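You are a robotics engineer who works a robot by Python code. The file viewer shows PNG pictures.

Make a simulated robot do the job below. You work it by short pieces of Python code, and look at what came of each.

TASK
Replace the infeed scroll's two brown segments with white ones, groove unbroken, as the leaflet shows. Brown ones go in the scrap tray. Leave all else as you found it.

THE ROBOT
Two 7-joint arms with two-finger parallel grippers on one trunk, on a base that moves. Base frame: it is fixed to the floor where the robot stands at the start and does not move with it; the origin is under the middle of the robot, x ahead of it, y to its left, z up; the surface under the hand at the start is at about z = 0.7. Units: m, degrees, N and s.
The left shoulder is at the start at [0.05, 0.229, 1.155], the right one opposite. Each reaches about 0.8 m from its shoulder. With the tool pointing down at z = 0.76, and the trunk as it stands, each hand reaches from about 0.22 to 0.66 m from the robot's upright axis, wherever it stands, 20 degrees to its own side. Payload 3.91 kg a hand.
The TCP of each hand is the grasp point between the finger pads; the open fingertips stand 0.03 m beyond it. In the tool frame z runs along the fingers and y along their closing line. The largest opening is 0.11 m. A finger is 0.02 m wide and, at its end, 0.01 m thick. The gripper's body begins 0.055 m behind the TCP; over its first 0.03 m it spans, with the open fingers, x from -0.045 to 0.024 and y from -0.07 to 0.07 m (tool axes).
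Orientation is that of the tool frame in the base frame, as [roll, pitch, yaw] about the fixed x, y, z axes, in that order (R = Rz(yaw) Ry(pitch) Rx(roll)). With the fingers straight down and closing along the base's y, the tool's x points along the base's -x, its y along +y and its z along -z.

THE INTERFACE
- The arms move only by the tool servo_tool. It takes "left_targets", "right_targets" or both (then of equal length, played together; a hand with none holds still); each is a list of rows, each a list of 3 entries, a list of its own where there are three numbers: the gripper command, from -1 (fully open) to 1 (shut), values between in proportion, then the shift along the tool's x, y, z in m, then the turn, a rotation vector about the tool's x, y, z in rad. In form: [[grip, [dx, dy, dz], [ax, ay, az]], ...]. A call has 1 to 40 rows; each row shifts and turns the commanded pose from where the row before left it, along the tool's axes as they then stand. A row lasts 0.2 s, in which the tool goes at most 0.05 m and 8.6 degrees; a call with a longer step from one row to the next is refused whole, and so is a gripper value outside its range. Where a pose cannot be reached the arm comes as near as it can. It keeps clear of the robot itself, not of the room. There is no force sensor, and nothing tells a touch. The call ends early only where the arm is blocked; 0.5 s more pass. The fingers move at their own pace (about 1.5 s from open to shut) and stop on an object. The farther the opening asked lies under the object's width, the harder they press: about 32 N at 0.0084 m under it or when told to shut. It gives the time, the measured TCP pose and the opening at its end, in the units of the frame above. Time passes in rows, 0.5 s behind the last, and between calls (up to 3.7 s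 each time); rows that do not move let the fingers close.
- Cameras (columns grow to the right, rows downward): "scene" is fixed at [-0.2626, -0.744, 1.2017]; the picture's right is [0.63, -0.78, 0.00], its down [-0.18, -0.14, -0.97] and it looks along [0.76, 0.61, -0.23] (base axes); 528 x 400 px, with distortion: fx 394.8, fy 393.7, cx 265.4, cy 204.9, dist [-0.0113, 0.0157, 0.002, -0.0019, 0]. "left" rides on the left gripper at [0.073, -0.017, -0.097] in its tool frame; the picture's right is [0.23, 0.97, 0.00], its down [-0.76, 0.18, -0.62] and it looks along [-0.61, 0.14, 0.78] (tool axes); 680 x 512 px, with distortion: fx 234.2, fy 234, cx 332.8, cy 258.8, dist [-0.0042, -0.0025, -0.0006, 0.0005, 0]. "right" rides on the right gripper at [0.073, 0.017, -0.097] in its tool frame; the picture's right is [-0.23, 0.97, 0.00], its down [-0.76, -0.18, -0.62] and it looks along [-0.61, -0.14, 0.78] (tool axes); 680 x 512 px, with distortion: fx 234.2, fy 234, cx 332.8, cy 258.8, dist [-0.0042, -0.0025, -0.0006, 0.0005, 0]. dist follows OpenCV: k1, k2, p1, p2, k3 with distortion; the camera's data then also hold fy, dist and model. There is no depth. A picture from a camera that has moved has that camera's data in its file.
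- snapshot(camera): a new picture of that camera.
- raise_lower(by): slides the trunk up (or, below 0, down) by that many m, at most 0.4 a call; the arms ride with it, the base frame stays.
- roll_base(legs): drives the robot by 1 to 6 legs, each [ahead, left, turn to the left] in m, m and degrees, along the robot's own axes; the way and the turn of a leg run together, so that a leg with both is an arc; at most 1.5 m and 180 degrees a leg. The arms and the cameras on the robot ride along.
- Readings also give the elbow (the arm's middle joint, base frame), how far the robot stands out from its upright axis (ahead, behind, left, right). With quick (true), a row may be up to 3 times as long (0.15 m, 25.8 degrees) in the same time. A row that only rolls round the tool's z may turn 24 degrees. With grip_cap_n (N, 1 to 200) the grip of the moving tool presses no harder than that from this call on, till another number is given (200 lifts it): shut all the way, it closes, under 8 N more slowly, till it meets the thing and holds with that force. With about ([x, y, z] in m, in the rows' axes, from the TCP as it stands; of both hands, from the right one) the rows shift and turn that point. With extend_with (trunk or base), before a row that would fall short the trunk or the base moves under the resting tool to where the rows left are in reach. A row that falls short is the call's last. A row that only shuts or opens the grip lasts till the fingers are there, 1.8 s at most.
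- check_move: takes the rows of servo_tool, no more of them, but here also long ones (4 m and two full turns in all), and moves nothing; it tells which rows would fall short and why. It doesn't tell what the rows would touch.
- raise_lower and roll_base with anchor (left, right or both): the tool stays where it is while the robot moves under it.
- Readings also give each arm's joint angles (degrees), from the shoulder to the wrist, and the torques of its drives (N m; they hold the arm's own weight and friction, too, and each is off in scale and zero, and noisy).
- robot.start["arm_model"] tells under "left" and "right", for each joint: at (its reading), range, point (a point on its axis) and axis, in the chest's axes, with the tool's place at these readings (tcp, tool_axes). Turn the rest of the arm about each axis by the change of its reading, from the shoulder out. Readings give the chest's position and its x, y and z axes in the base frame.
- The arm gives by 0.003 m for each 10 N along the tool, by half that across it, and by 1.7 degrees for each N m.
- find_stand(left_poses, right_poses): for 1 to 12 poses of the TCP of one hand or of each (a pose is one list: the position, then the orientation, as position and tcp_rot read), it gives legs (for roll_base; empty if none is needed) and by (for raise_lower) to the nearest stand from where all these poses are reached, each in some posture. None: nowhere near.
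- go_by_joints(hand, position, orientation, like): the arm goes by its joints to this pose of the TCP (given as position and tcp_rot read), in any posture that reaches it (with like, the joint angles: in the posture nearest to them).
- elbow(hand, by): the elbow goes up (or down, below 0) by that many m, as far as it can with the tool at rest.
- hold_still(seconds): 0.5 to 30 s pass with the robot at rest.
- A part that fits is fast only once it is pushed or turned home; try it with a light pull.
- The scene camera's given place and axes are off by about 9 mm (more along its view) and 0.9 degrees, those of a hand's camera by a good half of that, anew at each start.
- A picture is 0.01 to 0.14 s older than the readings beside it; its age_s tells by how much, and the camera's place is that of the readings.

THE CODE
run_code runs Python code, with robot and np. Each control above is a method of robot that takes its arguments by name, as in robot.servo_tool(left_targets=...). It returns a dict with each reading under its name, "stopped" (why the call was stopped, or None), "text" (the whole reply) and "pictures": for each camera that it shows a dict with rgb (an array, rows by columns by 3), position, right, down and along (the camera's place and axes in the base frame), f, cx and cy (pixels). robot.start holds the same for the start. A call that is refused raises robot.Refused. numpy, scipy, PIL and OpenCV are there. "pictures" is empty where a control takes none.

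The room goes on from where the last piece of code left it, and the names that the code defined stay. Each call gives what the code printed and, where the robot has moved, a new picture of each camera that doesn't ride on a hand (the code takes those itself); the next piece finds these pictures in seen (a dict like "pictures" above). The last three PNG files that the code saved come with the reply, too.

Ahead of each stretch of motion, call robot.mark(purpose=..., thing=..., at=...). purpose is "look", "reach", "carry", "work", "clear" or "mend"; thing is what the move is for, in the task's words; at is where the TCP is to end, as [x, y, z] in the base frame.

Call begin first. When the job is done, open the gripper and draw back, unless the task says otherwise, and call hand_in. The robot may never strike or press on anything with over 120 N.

Request:
begin()

```text
The code runs in /workdir/runs/start0.
time_s: 0.0
left_position: [0.3533, 0.0225, 1.2778]
left_tcp_rot: [-179.8, 0.1, -179.9]
left_grip_width: 0.1099
left_joint angles: [136.0, 15.8, -90.1, 83.9, -46.1, 105.4, -105.6]
left_joint torques: [12.77, 1.68, 3.63, -3.69, 0.1, -0.05, 0.07]
left_elbow: [0.2637, 0.2912, 1.3746]
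right_position: [0.3159, -0.3613, 1.2545]
right_tcp_rot: [179.9, 0.1, -179.9]
right_grip_width: 0.11
right_joint angles: [-1.6, 121.0, 35.6, 102.2, -49.7, 110.8, -149.5]
right_joint torques: [5.84, 7.94, 5.36, -3.21, 0.07, -0.03, 0.05]
right_elbow: [0.0727, -0.4914, 1.3251]
trunk travel left (down, up): [-0.375, 0.128]
robot x, y, heading: [-0.002, -0.0012, -0.1]
stands out: [0.397, 0.295, 0.352, 0.561]
chest position: [0.0002, 0.0001, 1.1546]
chest axes: [[1.0, 0.0, 0.0], [0.0, 1.0, 0.0], [0.0, 0.0, 1.0]]
at 0 s; pictures: scene
```

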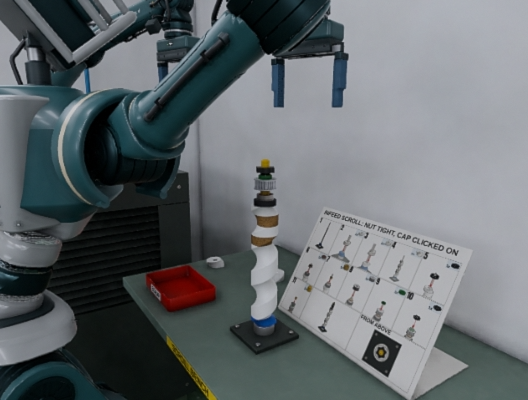

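```python
from PIL import Image
import cv2, json
print({k:v for k,v in robot.start.items() if k not in('pictures',)})
def save(p,name,scale=1,crop=None):
    a=p['rgb'] if isinstance(p,dict) else p
    im=Image.fromarray(a)
    if crop: im=im.crop(crop)
    if scale!=1: im=im.resize((int(im.width*scale),int(im.height*scale)),Image.LANCZOS)
    im.save(name)
P={}
for c in ['scene','left','right']:
    r=robot.snapshot(camera=c)
    P[c]=r['pictures'][c]
    print(c,{k:v for k,v in P[c].items() if k!='rgb'})
save(P['scene'],'s.png',2.5)
save(P['left'],'l.png',2)
save(P['right'],'r.png',2)
```

```text
{'stopped': None, 'text': 'time_s: 0.0\nleft_position: [0.3533, 0.0225, 1.2778]\nleft_tcp_rot: [-179.8, 0.1, -179.9]\nleft_grip_width: 0.1099\nleft_joint angles: [136.0, 15.8, -90.1, 83.9, -46.1, 105.4, -105.6]\nleft_joint torques: [12.77, 1.68, 3.63, -3.69, 0.1, -0.05, 0.07]\nleft_elbow: [0.2637, 0.2912, 1.3746]\nright_position: [0.3159, -0.3613, 1.2545]\nright_tcp_rot: [179.9, 0.1, -179.9]\nright_grip_width: 0.11\nright_joint angles: [-1.6, 121.0, 35.6, 102.2, -49.7, 110.8, -149.5]\nright_joint torques: [5.84, 7.94, 5.36, -3.21, 0.07, -0.03, 0.05]\nright_elbow: [0.0727, -0.4914, 1.3251]\ntrunk travel left (down, up): [-0.375, 0.128]\nrobot x, y, heading: [-0.002, -0.0012, -0.1]\nstands out: [0.397, 0.295, 0.352, 0.561]\nchest position: [0.0002, 0.0001, 1.1546]\nchest axes: [[1.0, 0.0, 0.0], [0.0, 1.0, 0.0], [0.0, 0.0, 1.0]]', 'time_s': 0.0, 'left_position': [0.3533, 0.0225, 1.2778], 'left_tcp_rot': [-179.8, 0.1, -179.9], 'left_grip_width': 0.1099, 'left_joint angles': [136.0, 15.8, -90.1, 83.9, -46.1, 105.4, -105.6], 'left_joint torques': [12.77, 1.68, 3.63, -3.69, 0.1, -0.05, 0.07], 'left_elbow': [0.2637, 0.2912, 1.3746], 'right_position': [0.3159, -0.3613, 1.2545], 'right_tcp_rot':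 [179.9, 0.1, -179.9], 'right_grip_width': 0.11, 'right_joint angles': [-1.6, 121.0, 35.6, 102.2, -49.7, 110.8, -149.5], 'right_joint torques': [5.84, 7.94, 5.36, -3.21, 0.07, -0.03, 0.05], 'right_elbow': [0.0727, -0.4914, 1.3251], 'trunk travel left (down, up)': [-0.375, 0.128], 'robot x, y, heading': [-0.002, -0.0012, -0.1], 'stands out': [0.397, 0.295, 0.352, 0.561], 'chest position': [0.0002, 0.0001, 1.1546], 'chest axes': [[1.0, 0.0, 0.0], [0.0, 1.0, 0.0], [0.0, 0.0, 1.0]], 'arm_model': {'left': {'at': [136.05, 15.82, -90.12, 83.91, -46.14, 105.42, -105.6], 'range': [[-66.0, 170.0], [-23.0, 147.0], [-147.0, 147.0], [2.0, 144.0], [-164.0, 164.0], [-115.0, 115.0], [-172.0, 172.0]], 'point': [[0.05, 0.1646, 0.0], [0.05, 0.229, 0.0], [0.1121, 0.2544, 0.0644], [0.2608, 0.2943, 0.2186], [0.2987, 0.2127, 0.2576], [0.3518, 0.0234, 0.3122], [0.3519, 0.0233, 0.2572]], 'axis': [[0.0, -1.0, 0.0], [-0.7199, 0.0, 0.694], [-0.6678, -0.2726, -0.6927], [0.7195, 0.0019, -0.6944], [-0.2604, 0.9278, -0.2672], [0.9628, 0.2704, 0.0006], [-0.001, 0.0012, 1.0]], 'slides': [False, False, False, False, False, False, False], 'tcp': [0.352, 0.0232, 0.1222], 'tool_axes': [[-1.0, -0.0015, -0.001], [-0.0015, 1.0, -0.0012], [0.001, -0.0012, -1.0]]}, 'right': {'at': [-1.63, 121.03, 35.61, 102.24, -49.69, 110.82, -149.54], 'range': [[-66.0, 170.0], [-23.0, 147.0], [-147.0, 147.0], [2.0, 144.0], [-164.0, 164.0], [-115.0, 115.0], [-172.0, 172.0]], 'point': [[0.05, -0.1646, 0.0], [0.05, -0.229, 0.0], [0.0514, -0.3087, 0.0479], [0.0711, -0.4886, 0.1692], [0.1521, -0.4585, 0.2155], [0.3163, -0.3616, 0.288], [0.3163, -0.3616, 0.233]], 'axis': [[0.0, -1.0, 0.0], [-0.9996, 0.0, 0.0284], [0.0146, -0.8569, 0.5152], [-0.5623, 0.419, 0.7129], [0.8049, 0.475, 0.3556], [-0.5084, 0.8611, 0.0003], [0.0, 0.0003, -1.0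]], 'slides': [False, False, False, False, False, False, False], 'tcp': [0.3163, -0.3615, 0.098], 'tool_axes': [[-1.0, -0.0016, 0.0], [-0.0016, 1.0, 0.0003], [0.0, 0.0003, -1.0]]}}}
scene {'position': array([-0.2626, -0.744 ,  1.2017]), 'right': array([ 0.6308, -0.776 ,  0.    ]), 'down': array([-0.1771, -0.1439, -0.9736]), 'along': array([ 0.7555,  0.6141, -0.2282]), 'f': 394.8, 'cx': 265.4, 'cy': 204.9, 'fy': 393.7, 'dist': array([-0.0113,  0.0157,  0.002 , -0.0019,  0.    ]), 'model': 'radial', 'age_s': 0.043}
left {'position': array([0.2782, 0.0076, 1.3741]), 'right': array([-2.296e-01,  9.733e-01, -9.000e-04]), 'down': array([0.7599, 0.1798, 0.6246]), 'along': array([ 0.608 ,  0.1427, -0.7809]), 'f': 234.2, 'cx': 332.8, 'cy': 258.8, 'fy': 234.0, 'dist': array([-0.0042, -0.0025, -0.0006,  0.0005,  0.    ]), 'model': 'radial', 'age_s': 0.029}
right {'position': array([ 0.2442, -0.3447,  1.3507]), 'right': array([ 2.245e-01,  9.745e-01, -2.000e-04]), 'down': array([ 0.7622, -0.1755,  0.6232]), 'along': array([ 0.6071, -0.14  , -0.7821]), 'f': 234.2, 'cx': 332.8, 'cy': 258.8, 'fy': 234.0, 'dist': array([-0.0042, -0.0025, -0.0006,  0.0005,  0.    ]), 'model': 'radial', 'age_s': 0.018}
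at 0 s; pictures: s.png, l.png, r.png
```

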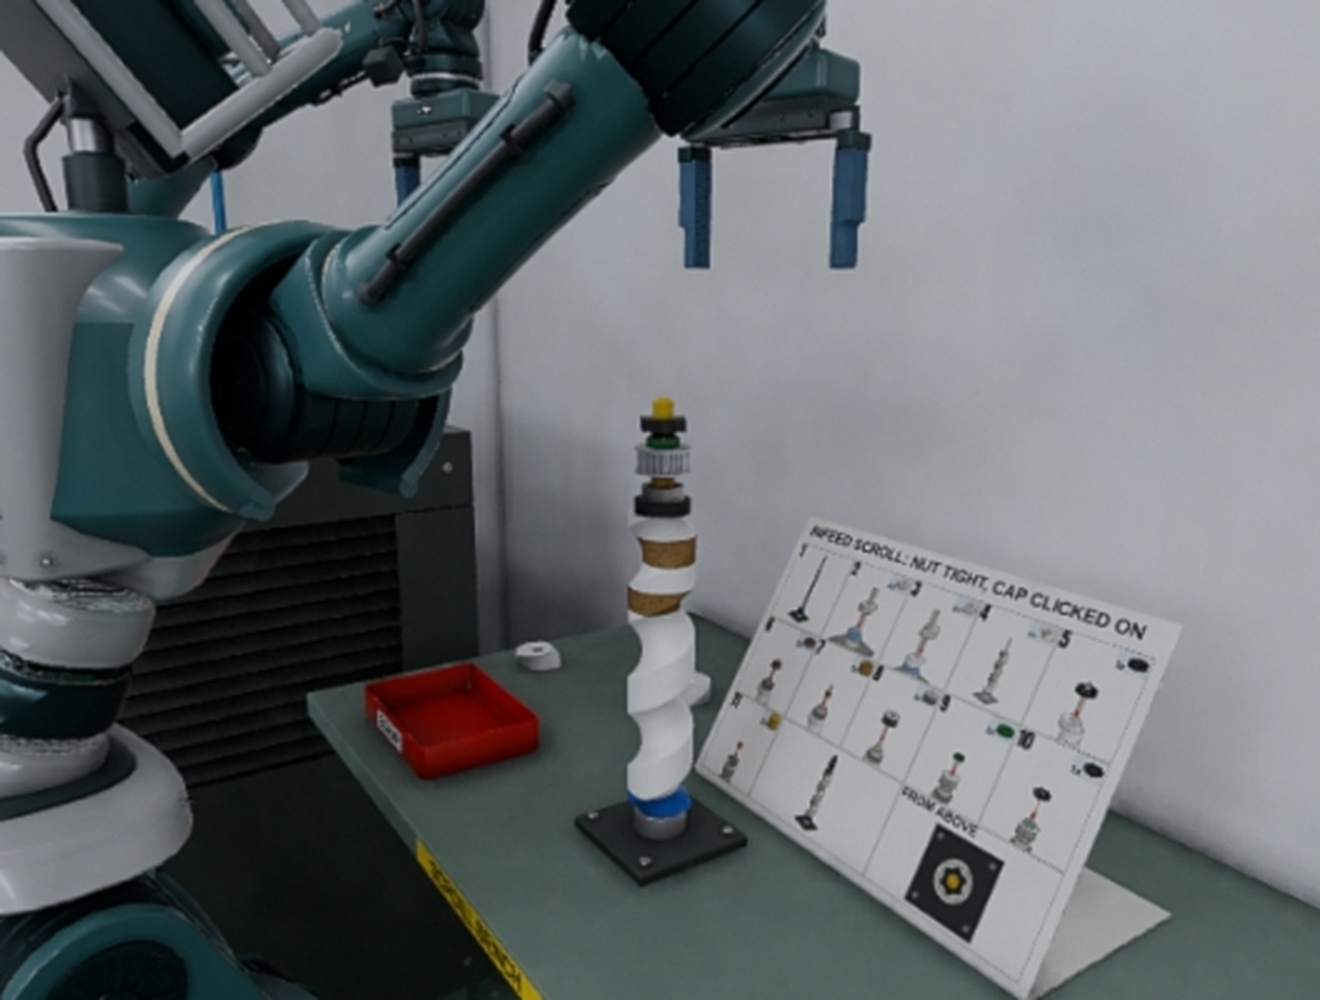

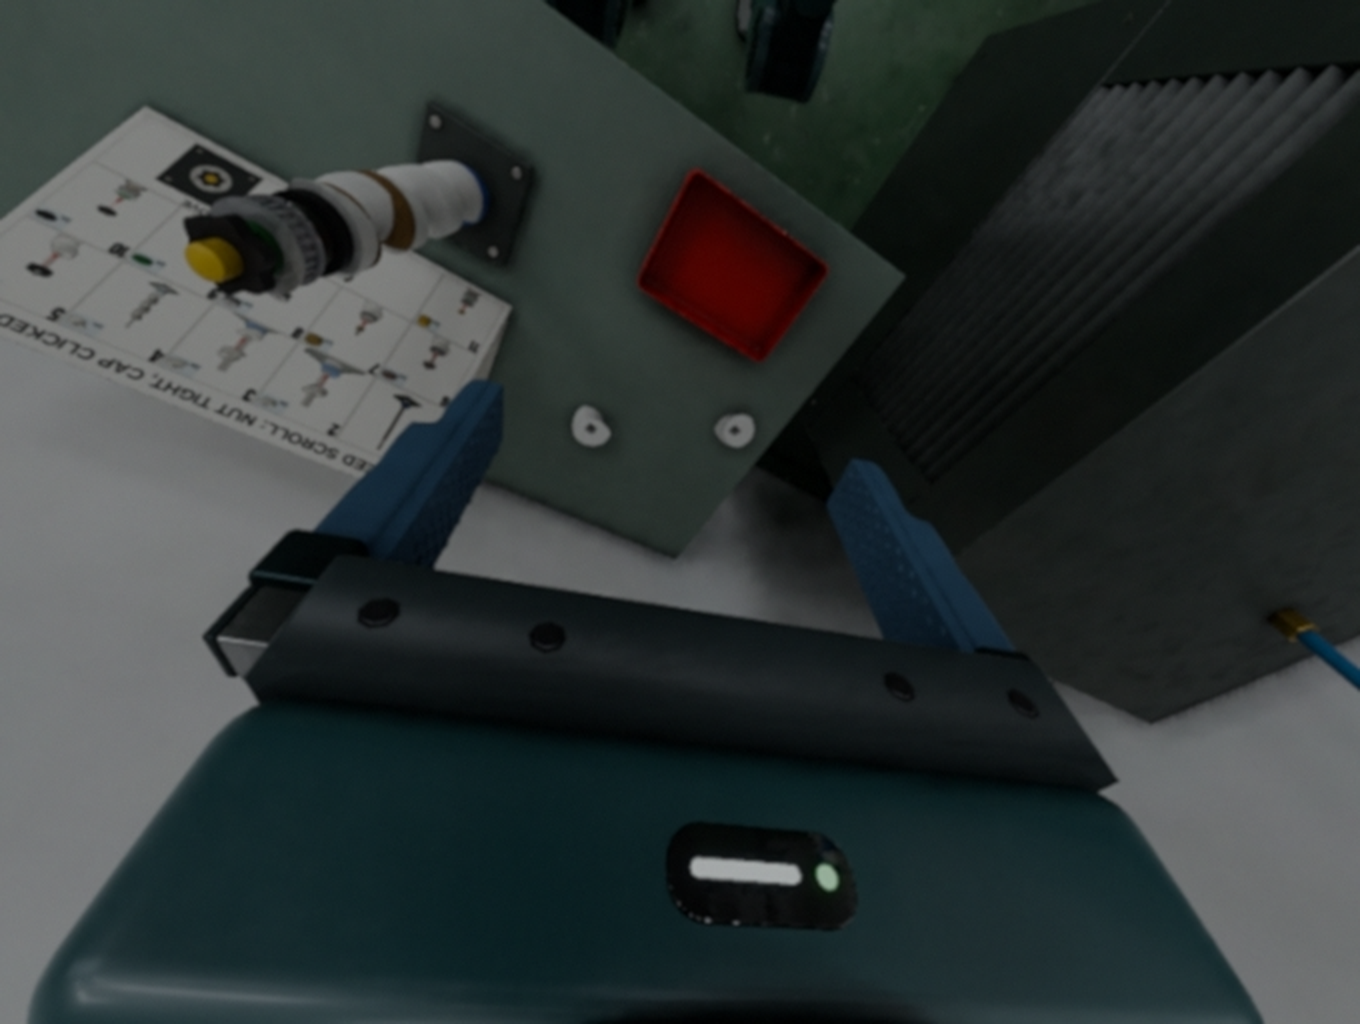

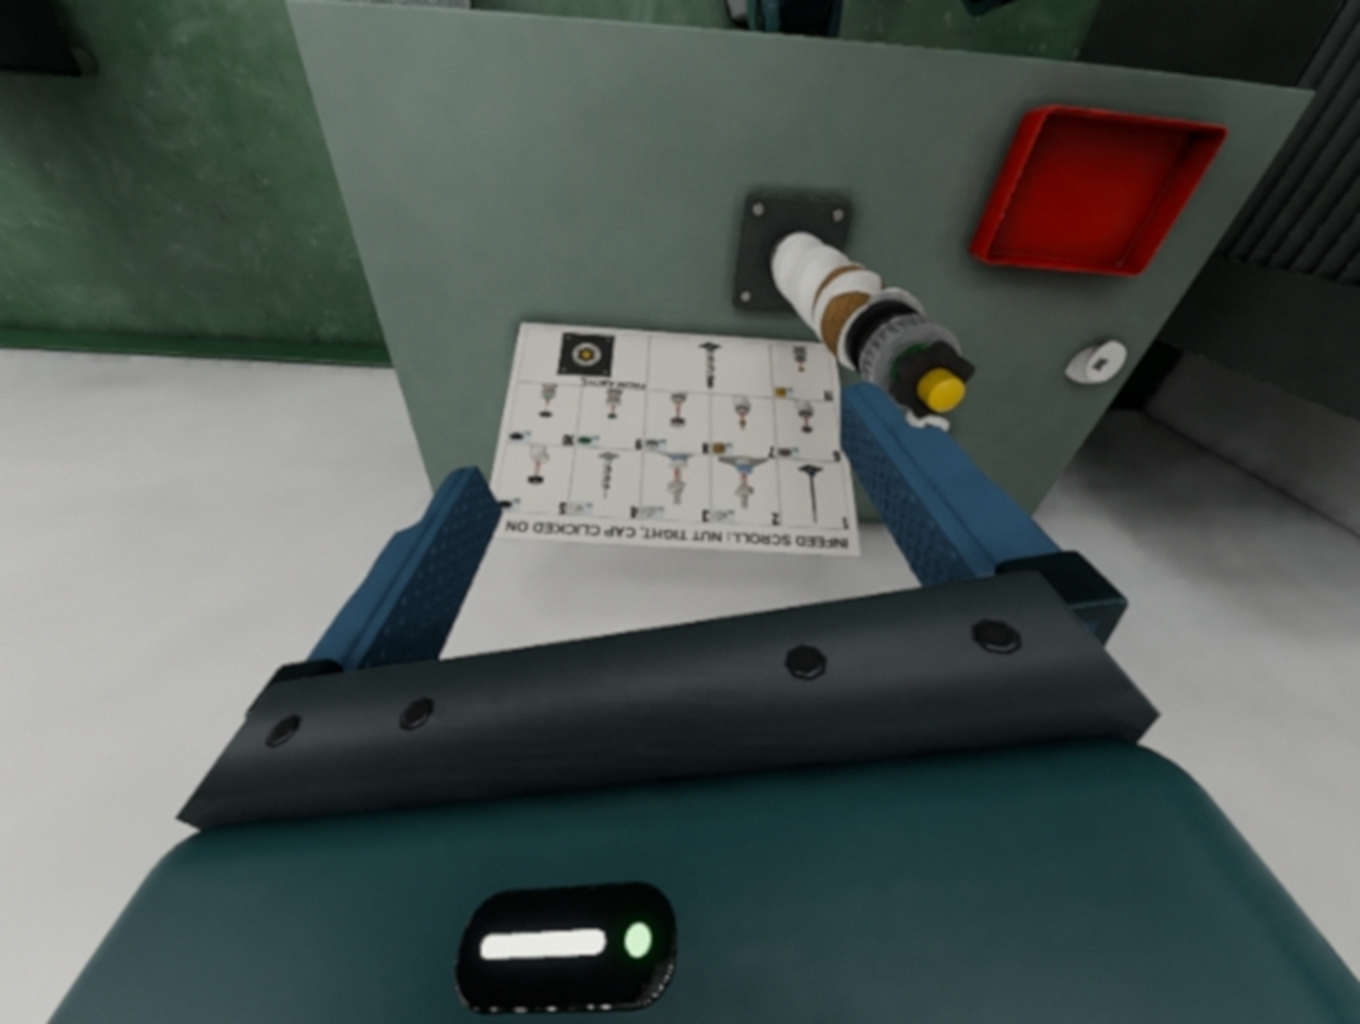

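```python
save(P['scene'],'s1.png',6,(270,200,480,400))
save(P['scene'],'s2.png',7,(220,150,320,360))
im=Image.fromarray(P['right']['rgb']).crop((235,150,445,285)).rotate(180)
im.resize((im.width*7,im.height*7),Image.LANCZOS).save('r1.png')
```

```text
at 0 s; pictures: s1.png, s2.png, r1.png
```

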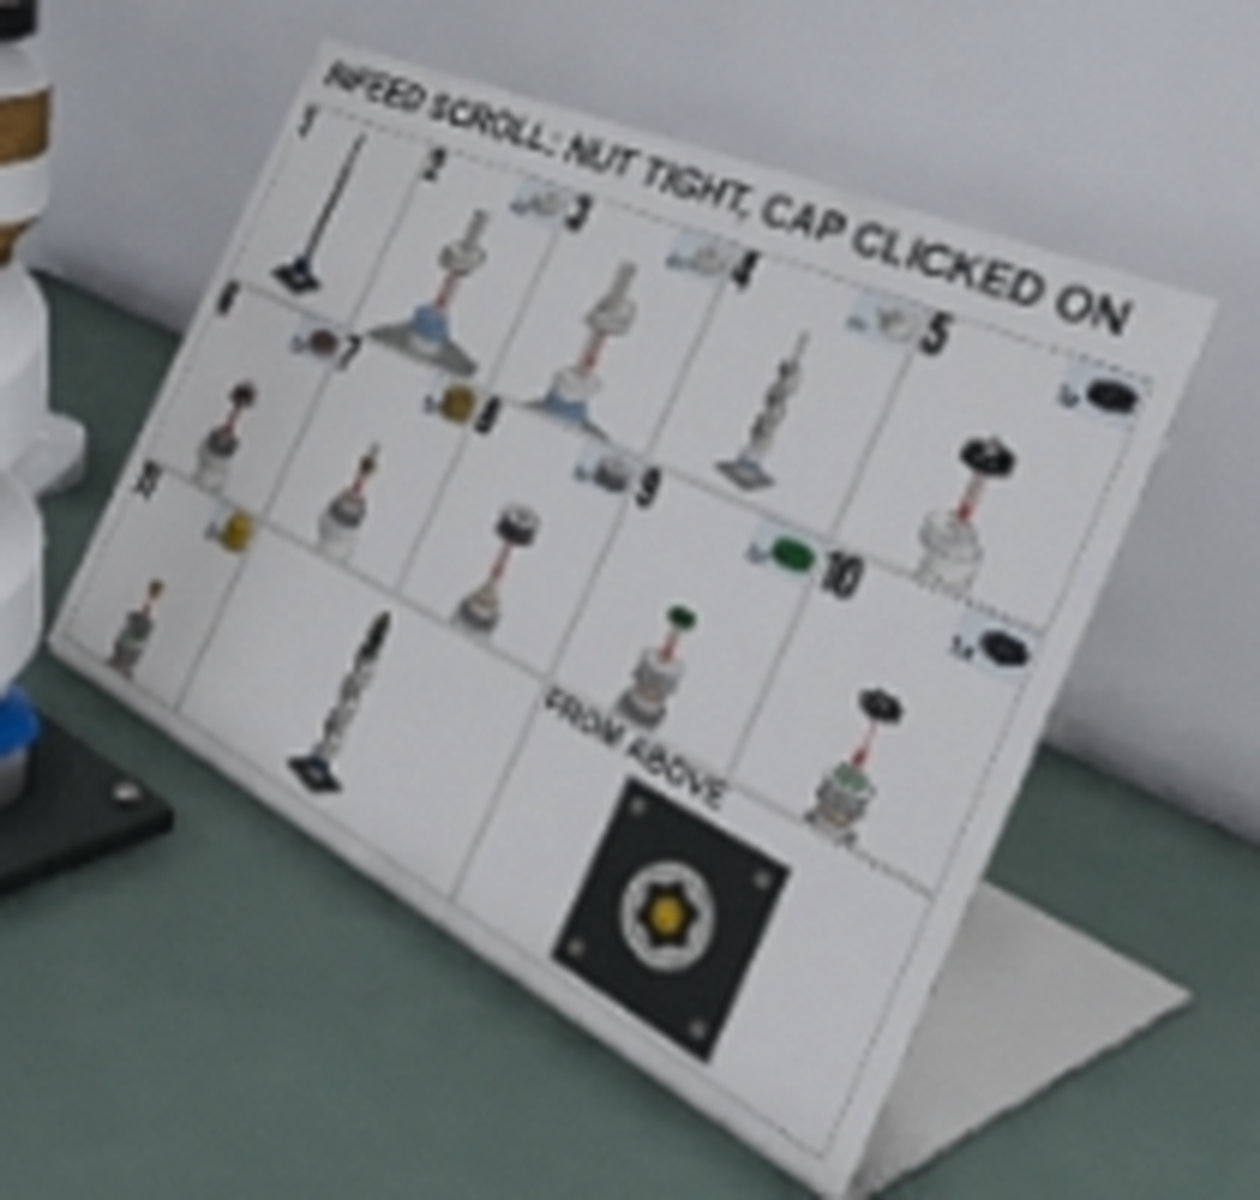

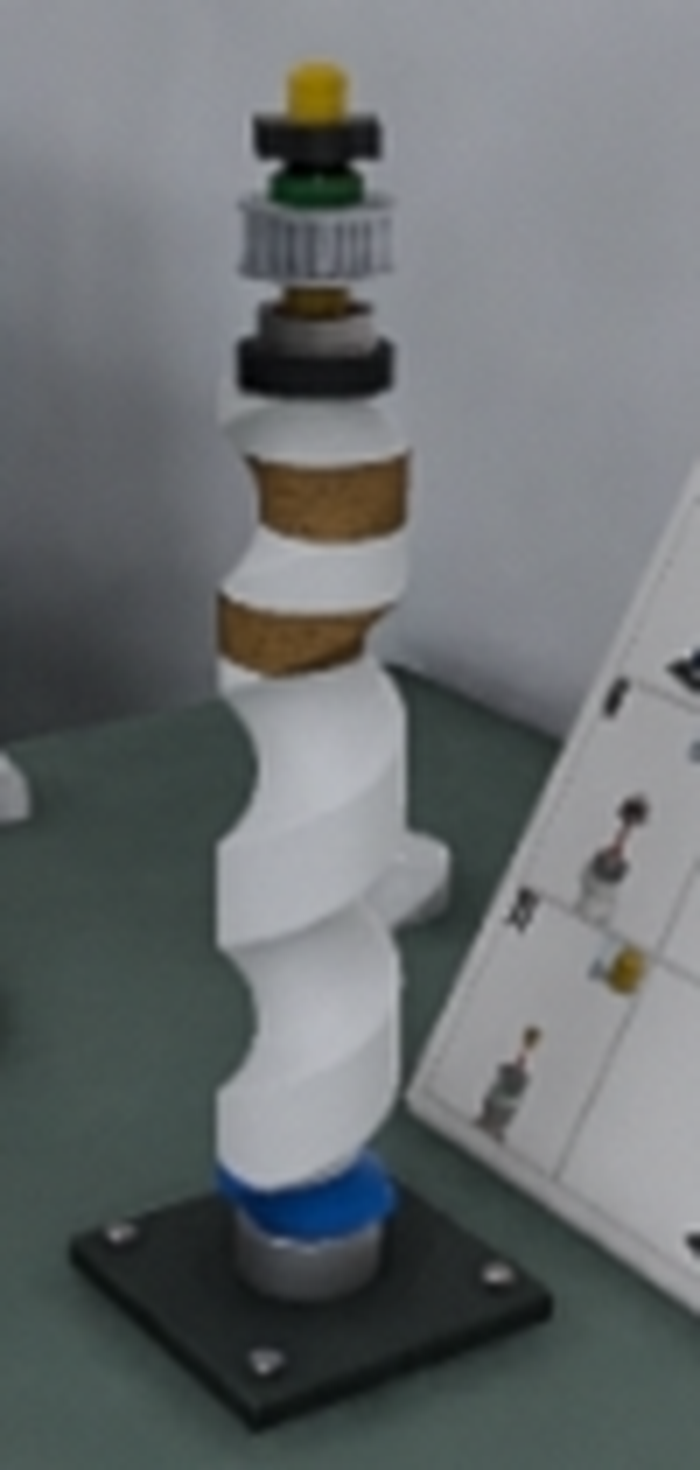

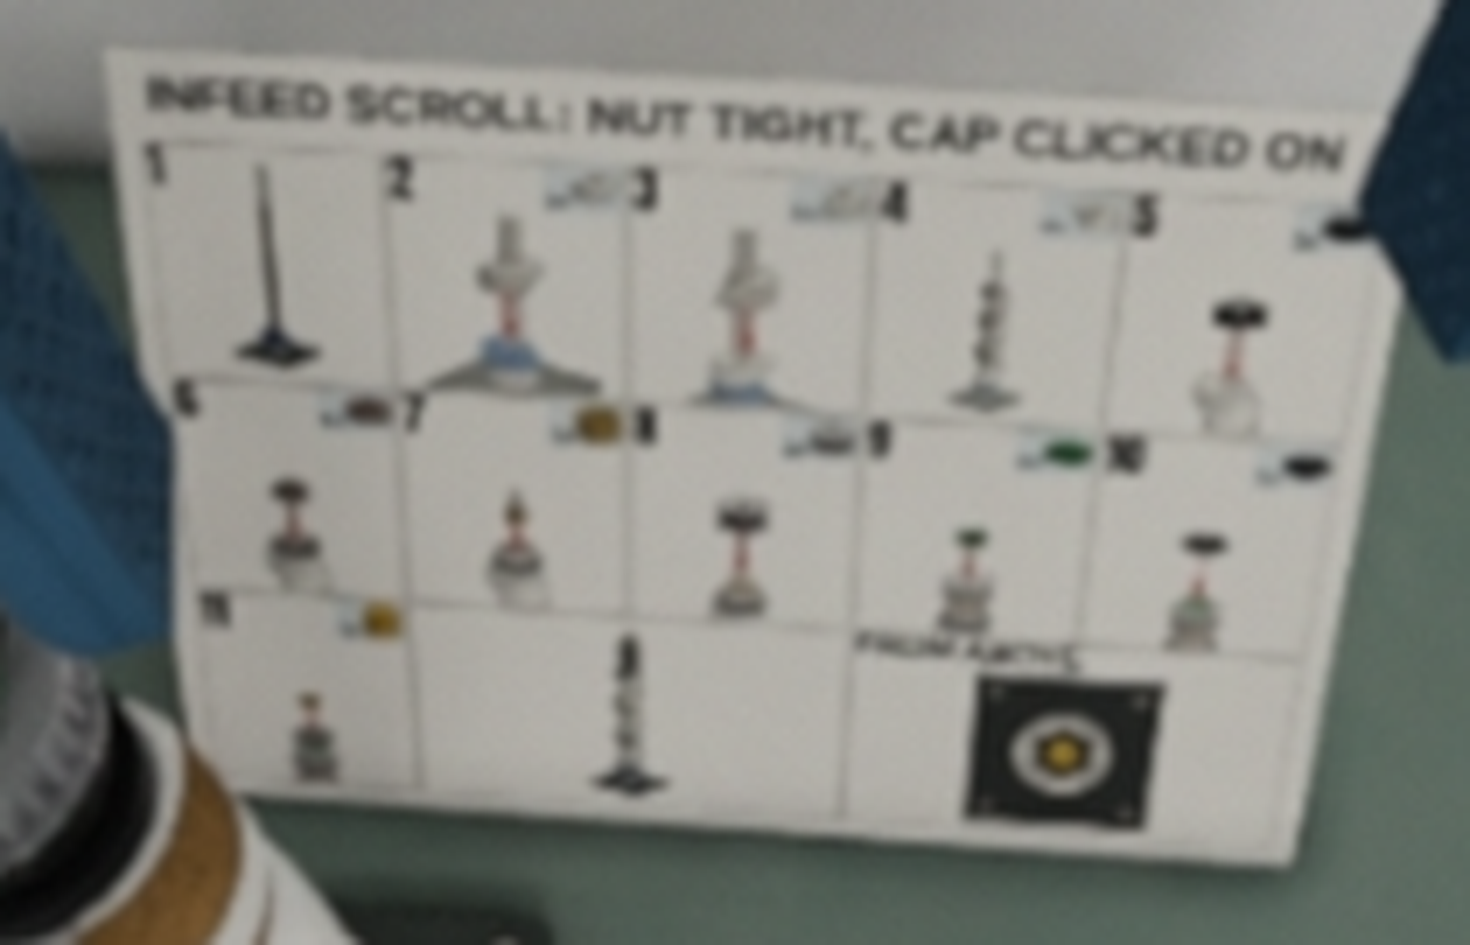

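```python
from scipy.spatial.transform import Rotation as Ro
from scipy.optimize import least_squares
np.set_printoptions(precision=4,suppress=True,linewidth=160)
def camR(p):
    R=np.array([p['right'],p['down'],p['along']],float).T
    u,s,vt=np.linalg.svd(R); return u@vt
def Kof(p): return np.array([[p['f'],0,p['cx']],[0,p.get('fy',p['f']),p['cy']],[0,0,1.]])
def ray(p,u,v):
    n=cv2.undistortPoints(np.array([[[u,v]]],float),Kof(p),np.array(p['dist'],float))[0,0]
    d=camR(p)@np.array([n[0],n[1],1]); return np.array(p['position'],float),d/np.linalg.norm(d)
def proj(p,X):
    X=np.atleast_2d(X).astype(float); R=camR(p)
    Xc=(X-np.array(p['position']))@R
    return cv2.projectPoints(Xc,np.zeros(3),np.zeros(3),Kof(p),np.array(p['dist'],float))[0][:,0]
def tri(obs):
    A=np.zeros((3,3));b=np.zeros(3);rs=[ray(*o) for o in obs]
    for o,d in rs:
        M=np.eye(3)-np.outer(d,d);A+=M;b+=M@o
    X=np.linalg.solve(A,b)
    return X,[round(float(np.linalg.norm(np.cross(X-o,d))),4) for o,d in rs]
def onz(p,u,v,z):
    o,d=ray(p,u,v); return o+d*(z-o[2])/d[2]
S,L,R_=P['scene'],P['left'],P['right']
print('cap',tri([(S,265.3,160),(L,103,130),(R_,471,196)]))
print('cap LR',tri([(L,103,130),(R_,471,196)]))
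# plate screws
print('scr',tri([(S,257.8,344),(L,217.5,60.5),(R_,378.5,104.5)]))
print('scr',tri([(S,237,326),(L,258,86.5),(R_,418.5,107.5)]))
print('scr',tri([(S,291,332),(R_,372.5,148)]))
print('spareA',tri([(S,215,260),(L,367.5,215),(R_,550,182)]))
print('spareB',onz(L,295,214,0.72))
for n,(u,v) in dict(t1=(347,85),t2=(414,135),t3=(381,181),t4=(319,141)).items(): print(n,onz(L,u,v,0.735))
print('table corners',onz(L,452,137,0.7),onz(L,338,279,0.7),onz(R_,145,1,0.7),onz(R_,656,45,0.7),onz(R_,217,250,.7))
print('leaflet',tri([(S,324,207),(R_,429.5,277)]),tri([(S,473,250),(R_,244.5,268)]),onz(R_,260,161,0.7),onz(L,256,154,0.7))
im=Image.fromarray(L['rgb']).crop((270,180,400,250));
a=np.clip(np.array(im.resize((1300,700),Image.BICUBIC))*1.8,0,255).astype(np.uint8);Image.fromarray(a).save('l1.png')
im=Image.fromarray(L['rgb']).crop((80,40,280,160));
a=np.clip(np.array(im.resize((1400,840),Image.BICUBIC))*1.8,0,255).astype(np.uint8);Image.fromarray(a).save('l2.png')
save(R_,'r2.png',7,(380,100,580,230))
```

```text
cap (array([ 0.3817, -0.2182,  1.1026]), [0.0022, 0.0041, 0.0022])
cap LR (array([ 0.3818, -0.2178,  1.1005]), [0.003, 0.003])
scr (array([ 0.3207, -0.2488,  0.708 ]), [0.0033, 0.0074, 0.0072])
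scr (array([ 0.3479, -0.16  ,  0.7068]), [0.0032, 0.0069, 0.0057])
scr (array([ 0.411 , -0.2774,  0.7097]), [0.0038, 0.0038])
spareA (array([0.6066, 0.1908, 0.7106]), [0.0061, 0.0097, 0.0037])
spareB [ 0.6412 -0.0279  0.72  ]
t1 [0.293  0.0424 0.735 ]
t2 [0.3507 0.229  0.735 ]
t3 [0.4774 0.1906 0.735 ]
t4 [0.4176 0.0045 0.735 ]
table corners [0.3361 0.3395 0.7   ] [0.8981 0.1744 0.7   ] [ 0.0554 -0.6699  0.7   ] [0.3437 0.3262 0.7   ] [ 0.6218 -0.8425  0.7   ]
leaflet (array([ 0.6568, -0.207 ,  0.9499]), [0.0026, 0.0026]) (array([ 0.5292, -0.6085,  0.9541]), [0.0051, 0.0051]) [ 0.3806 -0.5756  0.7   ] [ 0.4961 -0.1561  0.7   ]
at 0 s; pictures: l1.png, l2.png, r2.png
```

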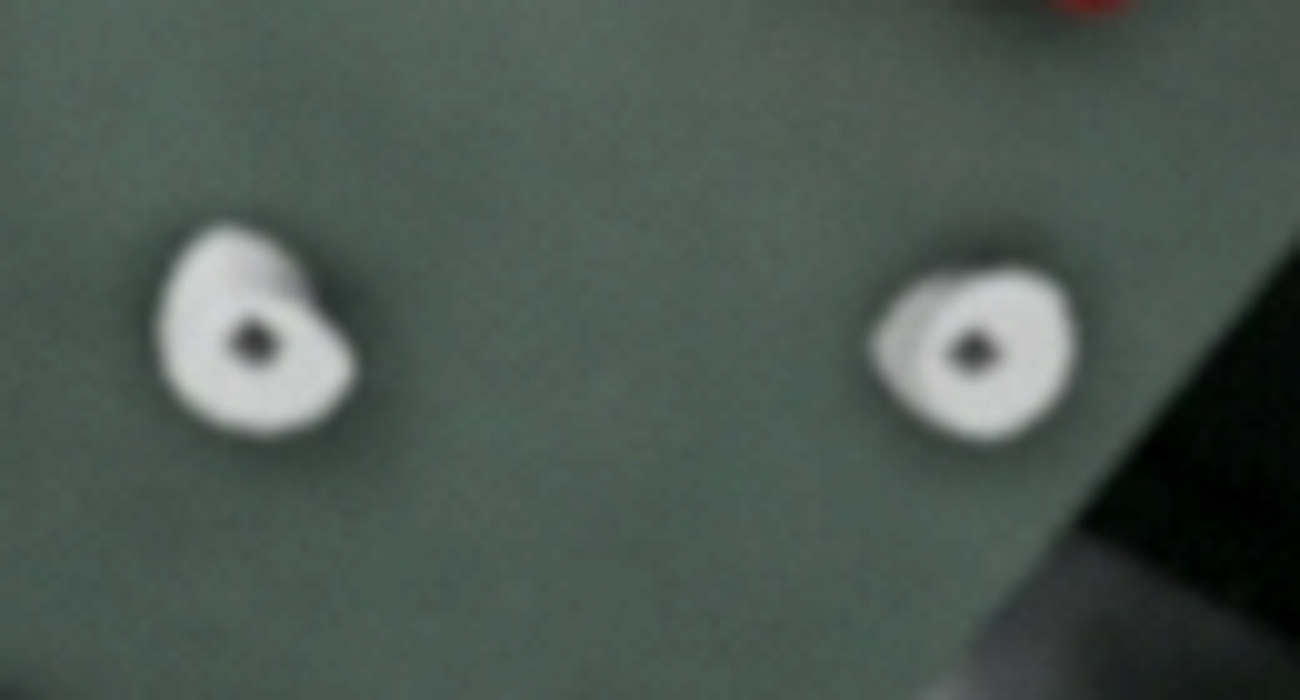

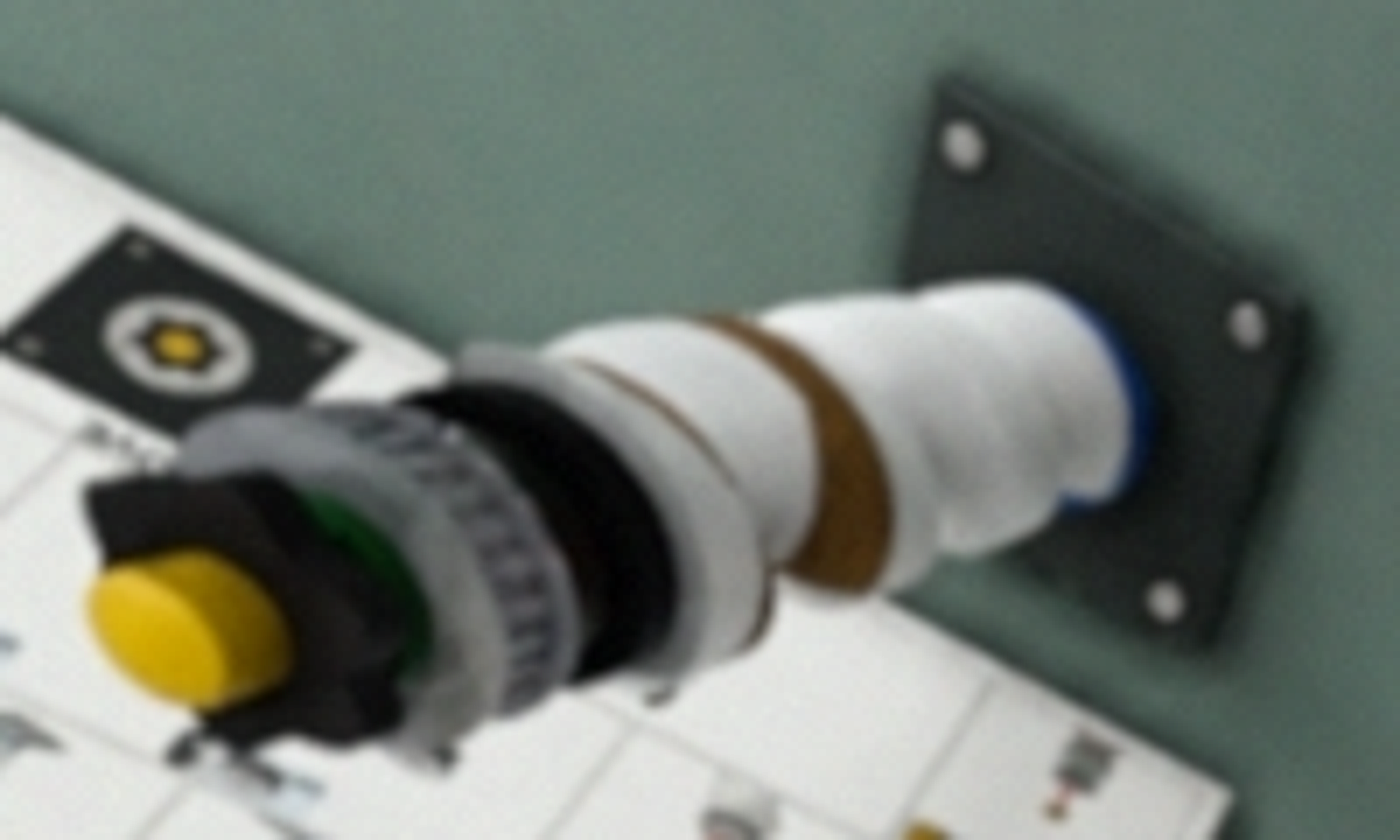

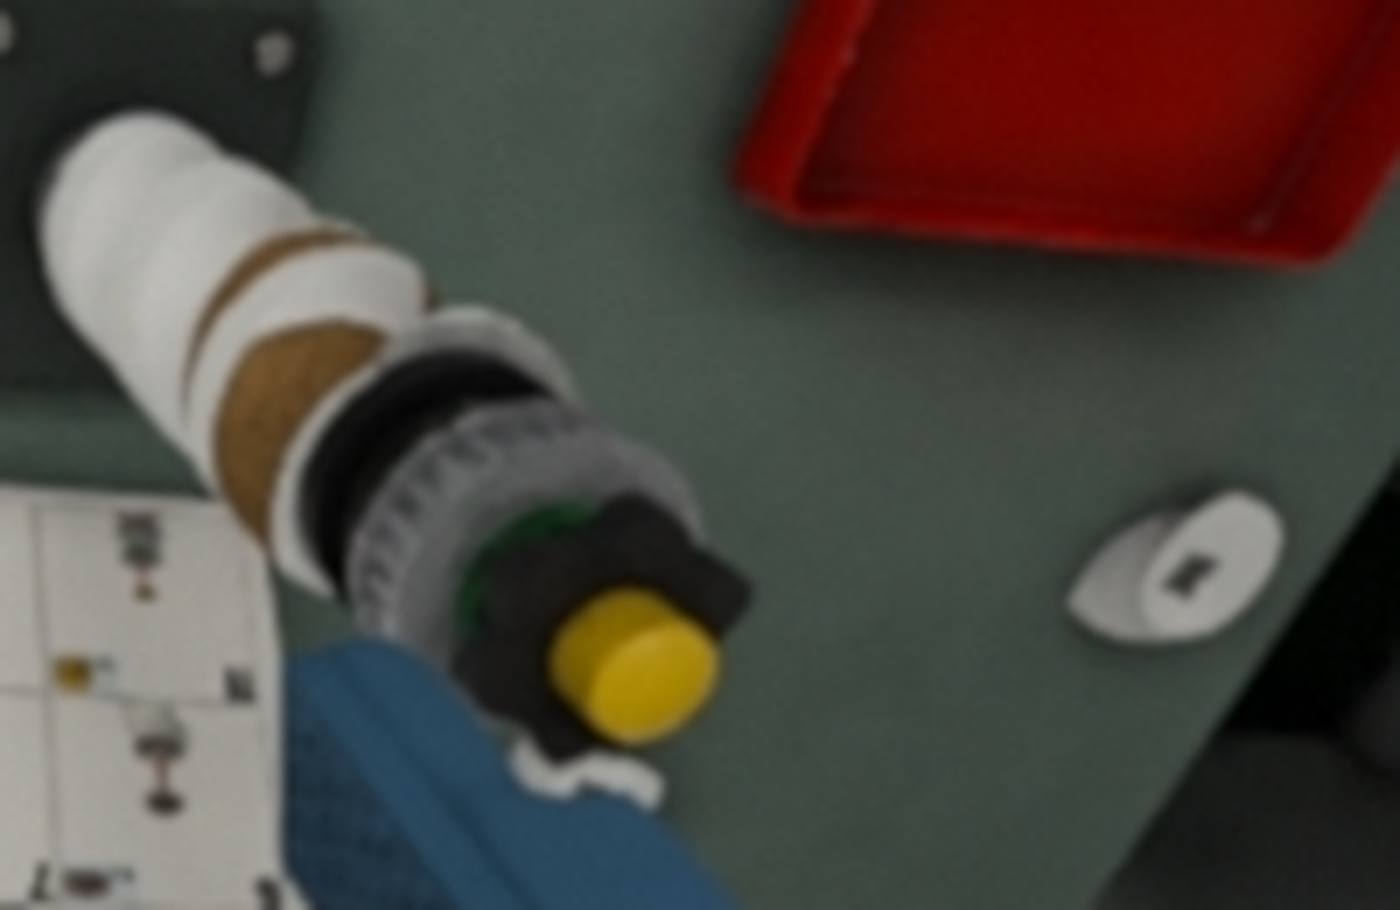

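```python
def sideview(p,ax,zr,half=0.045,res=0.0002,gain=1.0,front=0.0,ticks=True):
    # resample picture on the vertical plane through the axis, facing the camera
    ax=np.array(ax[:2],float); d=ax-np.array(p['position'][:2]); d/=np.linalg.norm(d); r=np.array([d[1],-d[0]])
    s=np.arange(-half,half,res); z=np.arange(zr[1],zr[0],-res)
    SS,ZZ=np.meshgrid(s,z)
    X=np.stack([ax[0]+SS*r[0]-front*d[0],ax[1]+SS*r[1]-front*d[1],ZZ],-1).reshape(-1,3)
    uv=proj_fast(p,X).reshape(SS.shape+(2,)).astype(np.float32)
    im=cv2.remap(p['rgb'],uv[...,0],uv[...,1],cv2.INTER_CUBIC)
    im=np.clip(im*float(gain),0,255).astype(np.uint8)
    if ticks:
        for zz in np.arange(np.ceil(zr[0]*100)/100,zr[1],0.01):
            y=int(round((zr[1]-zz)/res)); cv2.line(im,(0,y),(25,y),(255,0,0),1); cv2.putText(im,'%.2f'%zz,(27,y+4),0,0.4,(255,0,0),1)
        for ss in np.arange(-0.04,0.041,0.01):
            x=int(round((ss+half)/res)); cv2.line(im,(x,0),(x,12),(255,0,0),1)
    return im
def proj_fast(p,X):
    Xc=(np.asarray(X,float)-np.array(p['position']))@camR(p)
    x=Xc[...,0]/Xc[...,2];y=Xc[...,1]/Xc[...,2];k1,k2,p1,p2,k3=p['dist'];r2=x*x+y*y
    f=1+k1*r2+k2*r2*r2+k3*r2**3
    xd=x*f+2*p1*x*y+p2*(r2+2*x*x); yd=y*f+p1*(r2+2*y*y)+2*p2*x*y
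    return np.stack([p['f']*xd+p['cx'],p.get('fy',p['f'])*yd+p['cy']],-1)
def avgsnap(c,n=6):
    ps=[robot.snapshot(camera=c) for i in range(n)]
    p=dict(ps[-1]['pictures'][c]); p['rgb']=np.round(np.mean([q['pictures'][c]['rgb'].astype(float) for q in ps],0)).astype(np.uint8)
    p['diff']=float(np.abs(ps[0]['pictures'][c]['rgb'].astype(float)-ps[-1]['pictures'][c]['rgb']).mean())
    p['read']={k:v for k,v in ps[-1].items() if k not in('pictures','text')}
    return p
S0=avgsnap('scene');print(S0['diff'],S0['read'])
a=sideview(S0,(0.3815,-0.218),(0.9,1.12),gain=1.3);b=sideview(S0,(0.3815,-0.218),(0.69,0.91),gain=1.3)
Image.fromarray(np.hstack([a,b])).save('a.png')
```

```text
0.7970770202020202 {'stopped': None, 'taken': ''}
at 0 s; pictures: a.png
```

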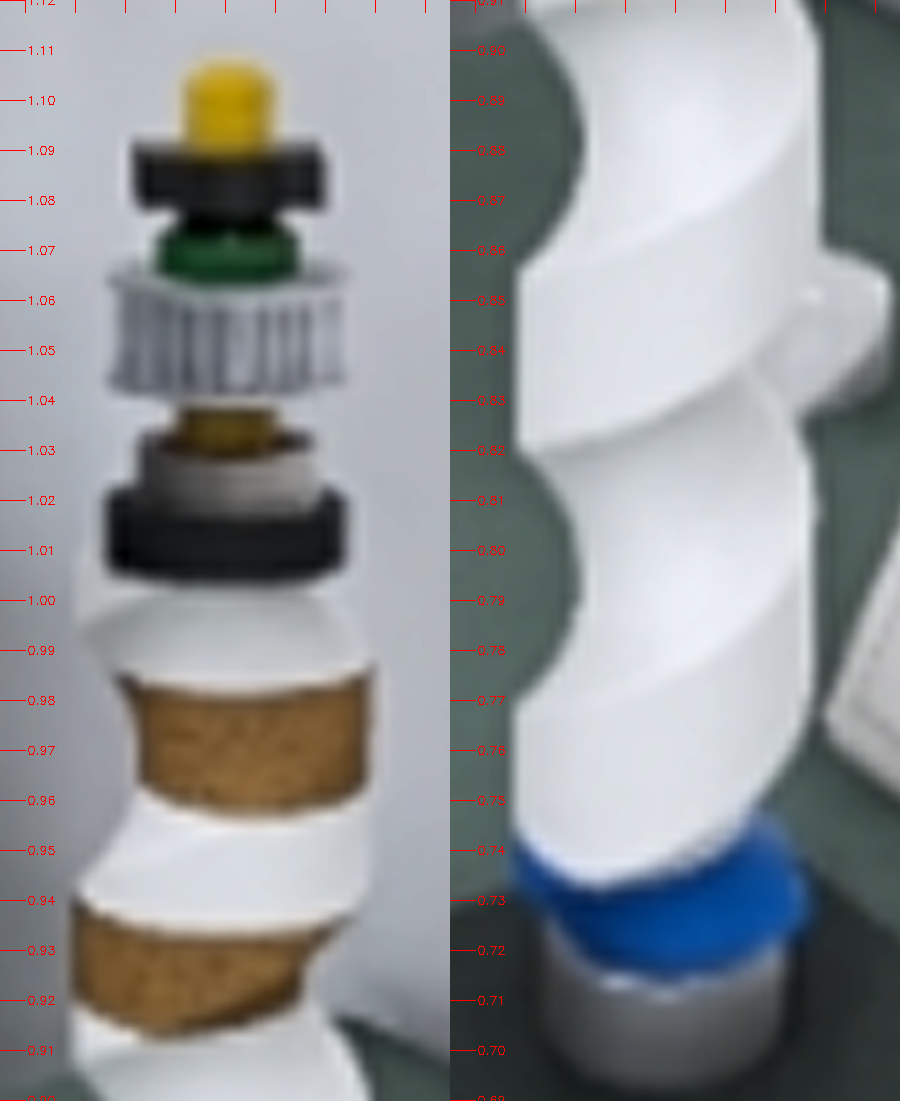

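```python
L0=avgsnap('left');R0=avgsnap('right')
def rotm(rpy): return Ro.from_euler('xyz',rpy,degrees=True).as_matrix()
def rpy(R): return Ro.from_matrix(R).as_euler('xyz',degrees=True)
for h,p in (('left',L0),('right',R0)):
    T=np.array(robot.start[h+'_position']);Rt=rotm(robot.start[h+'_tcp_rot'])
    print(h,p['position'],(np.array(p['position'])-T)@Rt,(Rt.T@camR(p)).T)
def nomcam(h):
    s=1 if h=='left' else -1
    pos=np.array([0.073,-0.017*s,-0.097]); al=np.array([-0.608,0.1415*s,0.7812]);al/=np.linalg.norm(al)
    ri=np.array([0.1415*s,0.608,0]);ri/=np.linalg.norm(ri); dn=np.cross(al,ri)
    return pos,np.array([ri,dn,al]).T
def toolcam(p,pos,R):
    q=dict(p);q['position']=pos;q['right'],q['down'],q['along']=R.T;return q
def crop_over(p,box,sc,lines=(),pts=(),gain=1.0,grid=0):
    x0,y0,x1,y1=box
    M=np.array([[sc,0,-x0*sc],[0,sc,-y0*sc]],float)
    im=cv2.warpAffine(p['rgb'],M,(int((x1-x0)*sc),int((y1-y0)*sc)),flags=cv2.INTER_CUBIC)
    im=np.ascontiguousarray(np.clip(im*float(gain),0,255).astype(np.uint8))
    for ln in lines:
        uv=(proj_fast(p,ln)-[x0,y0])*sc
        cv2.polylines(im,[np.round(uv*16).astype(np.int32)],False,(255,0,0),1,cv2.LINE_AA,4)
    for X in pts:
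        uv=(proj_fast(p,np.array([X]))[0]-[x0,y0])*sc; cv2.drawMarker(im,tuple(int(round(t)) for t in uv),(255,0,255),cv2.MARKER_CROSS,9,1)
    if grid:
        for x in range(int(np.ceil(x0/grid)*grid),int(x1),grid):
            cv2.line(im,(int((x-x0)*sc),0),(int((x-x0)*sc),8),(255,255,0),1);cv2.putText(im,str(x),(int((x-x0)*sc)+2,20),0,0.4,(255,255,0),1)
        for y in range(int(np.ceil(y0/grid)*grid),int(y1),grid):
            cv2.line(im,(0,int((y-y0)*sc)),(8,int((y-y0)*sc)),(255,255,0),1);cv2.putText(im,str(y),(10,int((y-y0)*sc)+4),0,0.4,(255,255,0),1)
    return im
def fingerlines(w):
    ls=[]
    for s in(1,-1):
        for y in (w/2,w/2+0.01):
            ls.append(np.array([[0.01,s*y,-0.05],[0.01,s*y,0.03],[-0.01,s*y,0.03],[-0.01,s*y,-0.05]]))
        for x in(.01,-.01): ls.append(np.array([[x,s*w/2,0.03],[x,s*(w/2+.01),0.03]]))
    return ls
for h,p,g in (('left',L0,2.2),('right',R0,1.6)):
    q=toolcam(p,*nomcam(h))
    Image.fromarray(crop_over(q,(130,170,550,350),3.6,fingerlines(0.11),gain=g,grid=20)).save(h+'f.png')
```

```text
left [0.2782 0.0076 1.3741] [ 0.075  -0.0151 -0.0964] [[ 0.2279  0.9737 -0.0029]
 [-0.7614  0.1763 -0.6239]
 [-0.607   0.1444  0.7815]]
right [ 0.2442 -0.3447  1.3507] [ 0.0715  0.0169 -0.0963] [[-0.2262  0.9741  0.0023]
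 [-0.763  -0.1757 -0.6221]
 [-0.6056 -0.1425  0.7829]]
at 0 s; pictures: leftf.png, rightf.png
```

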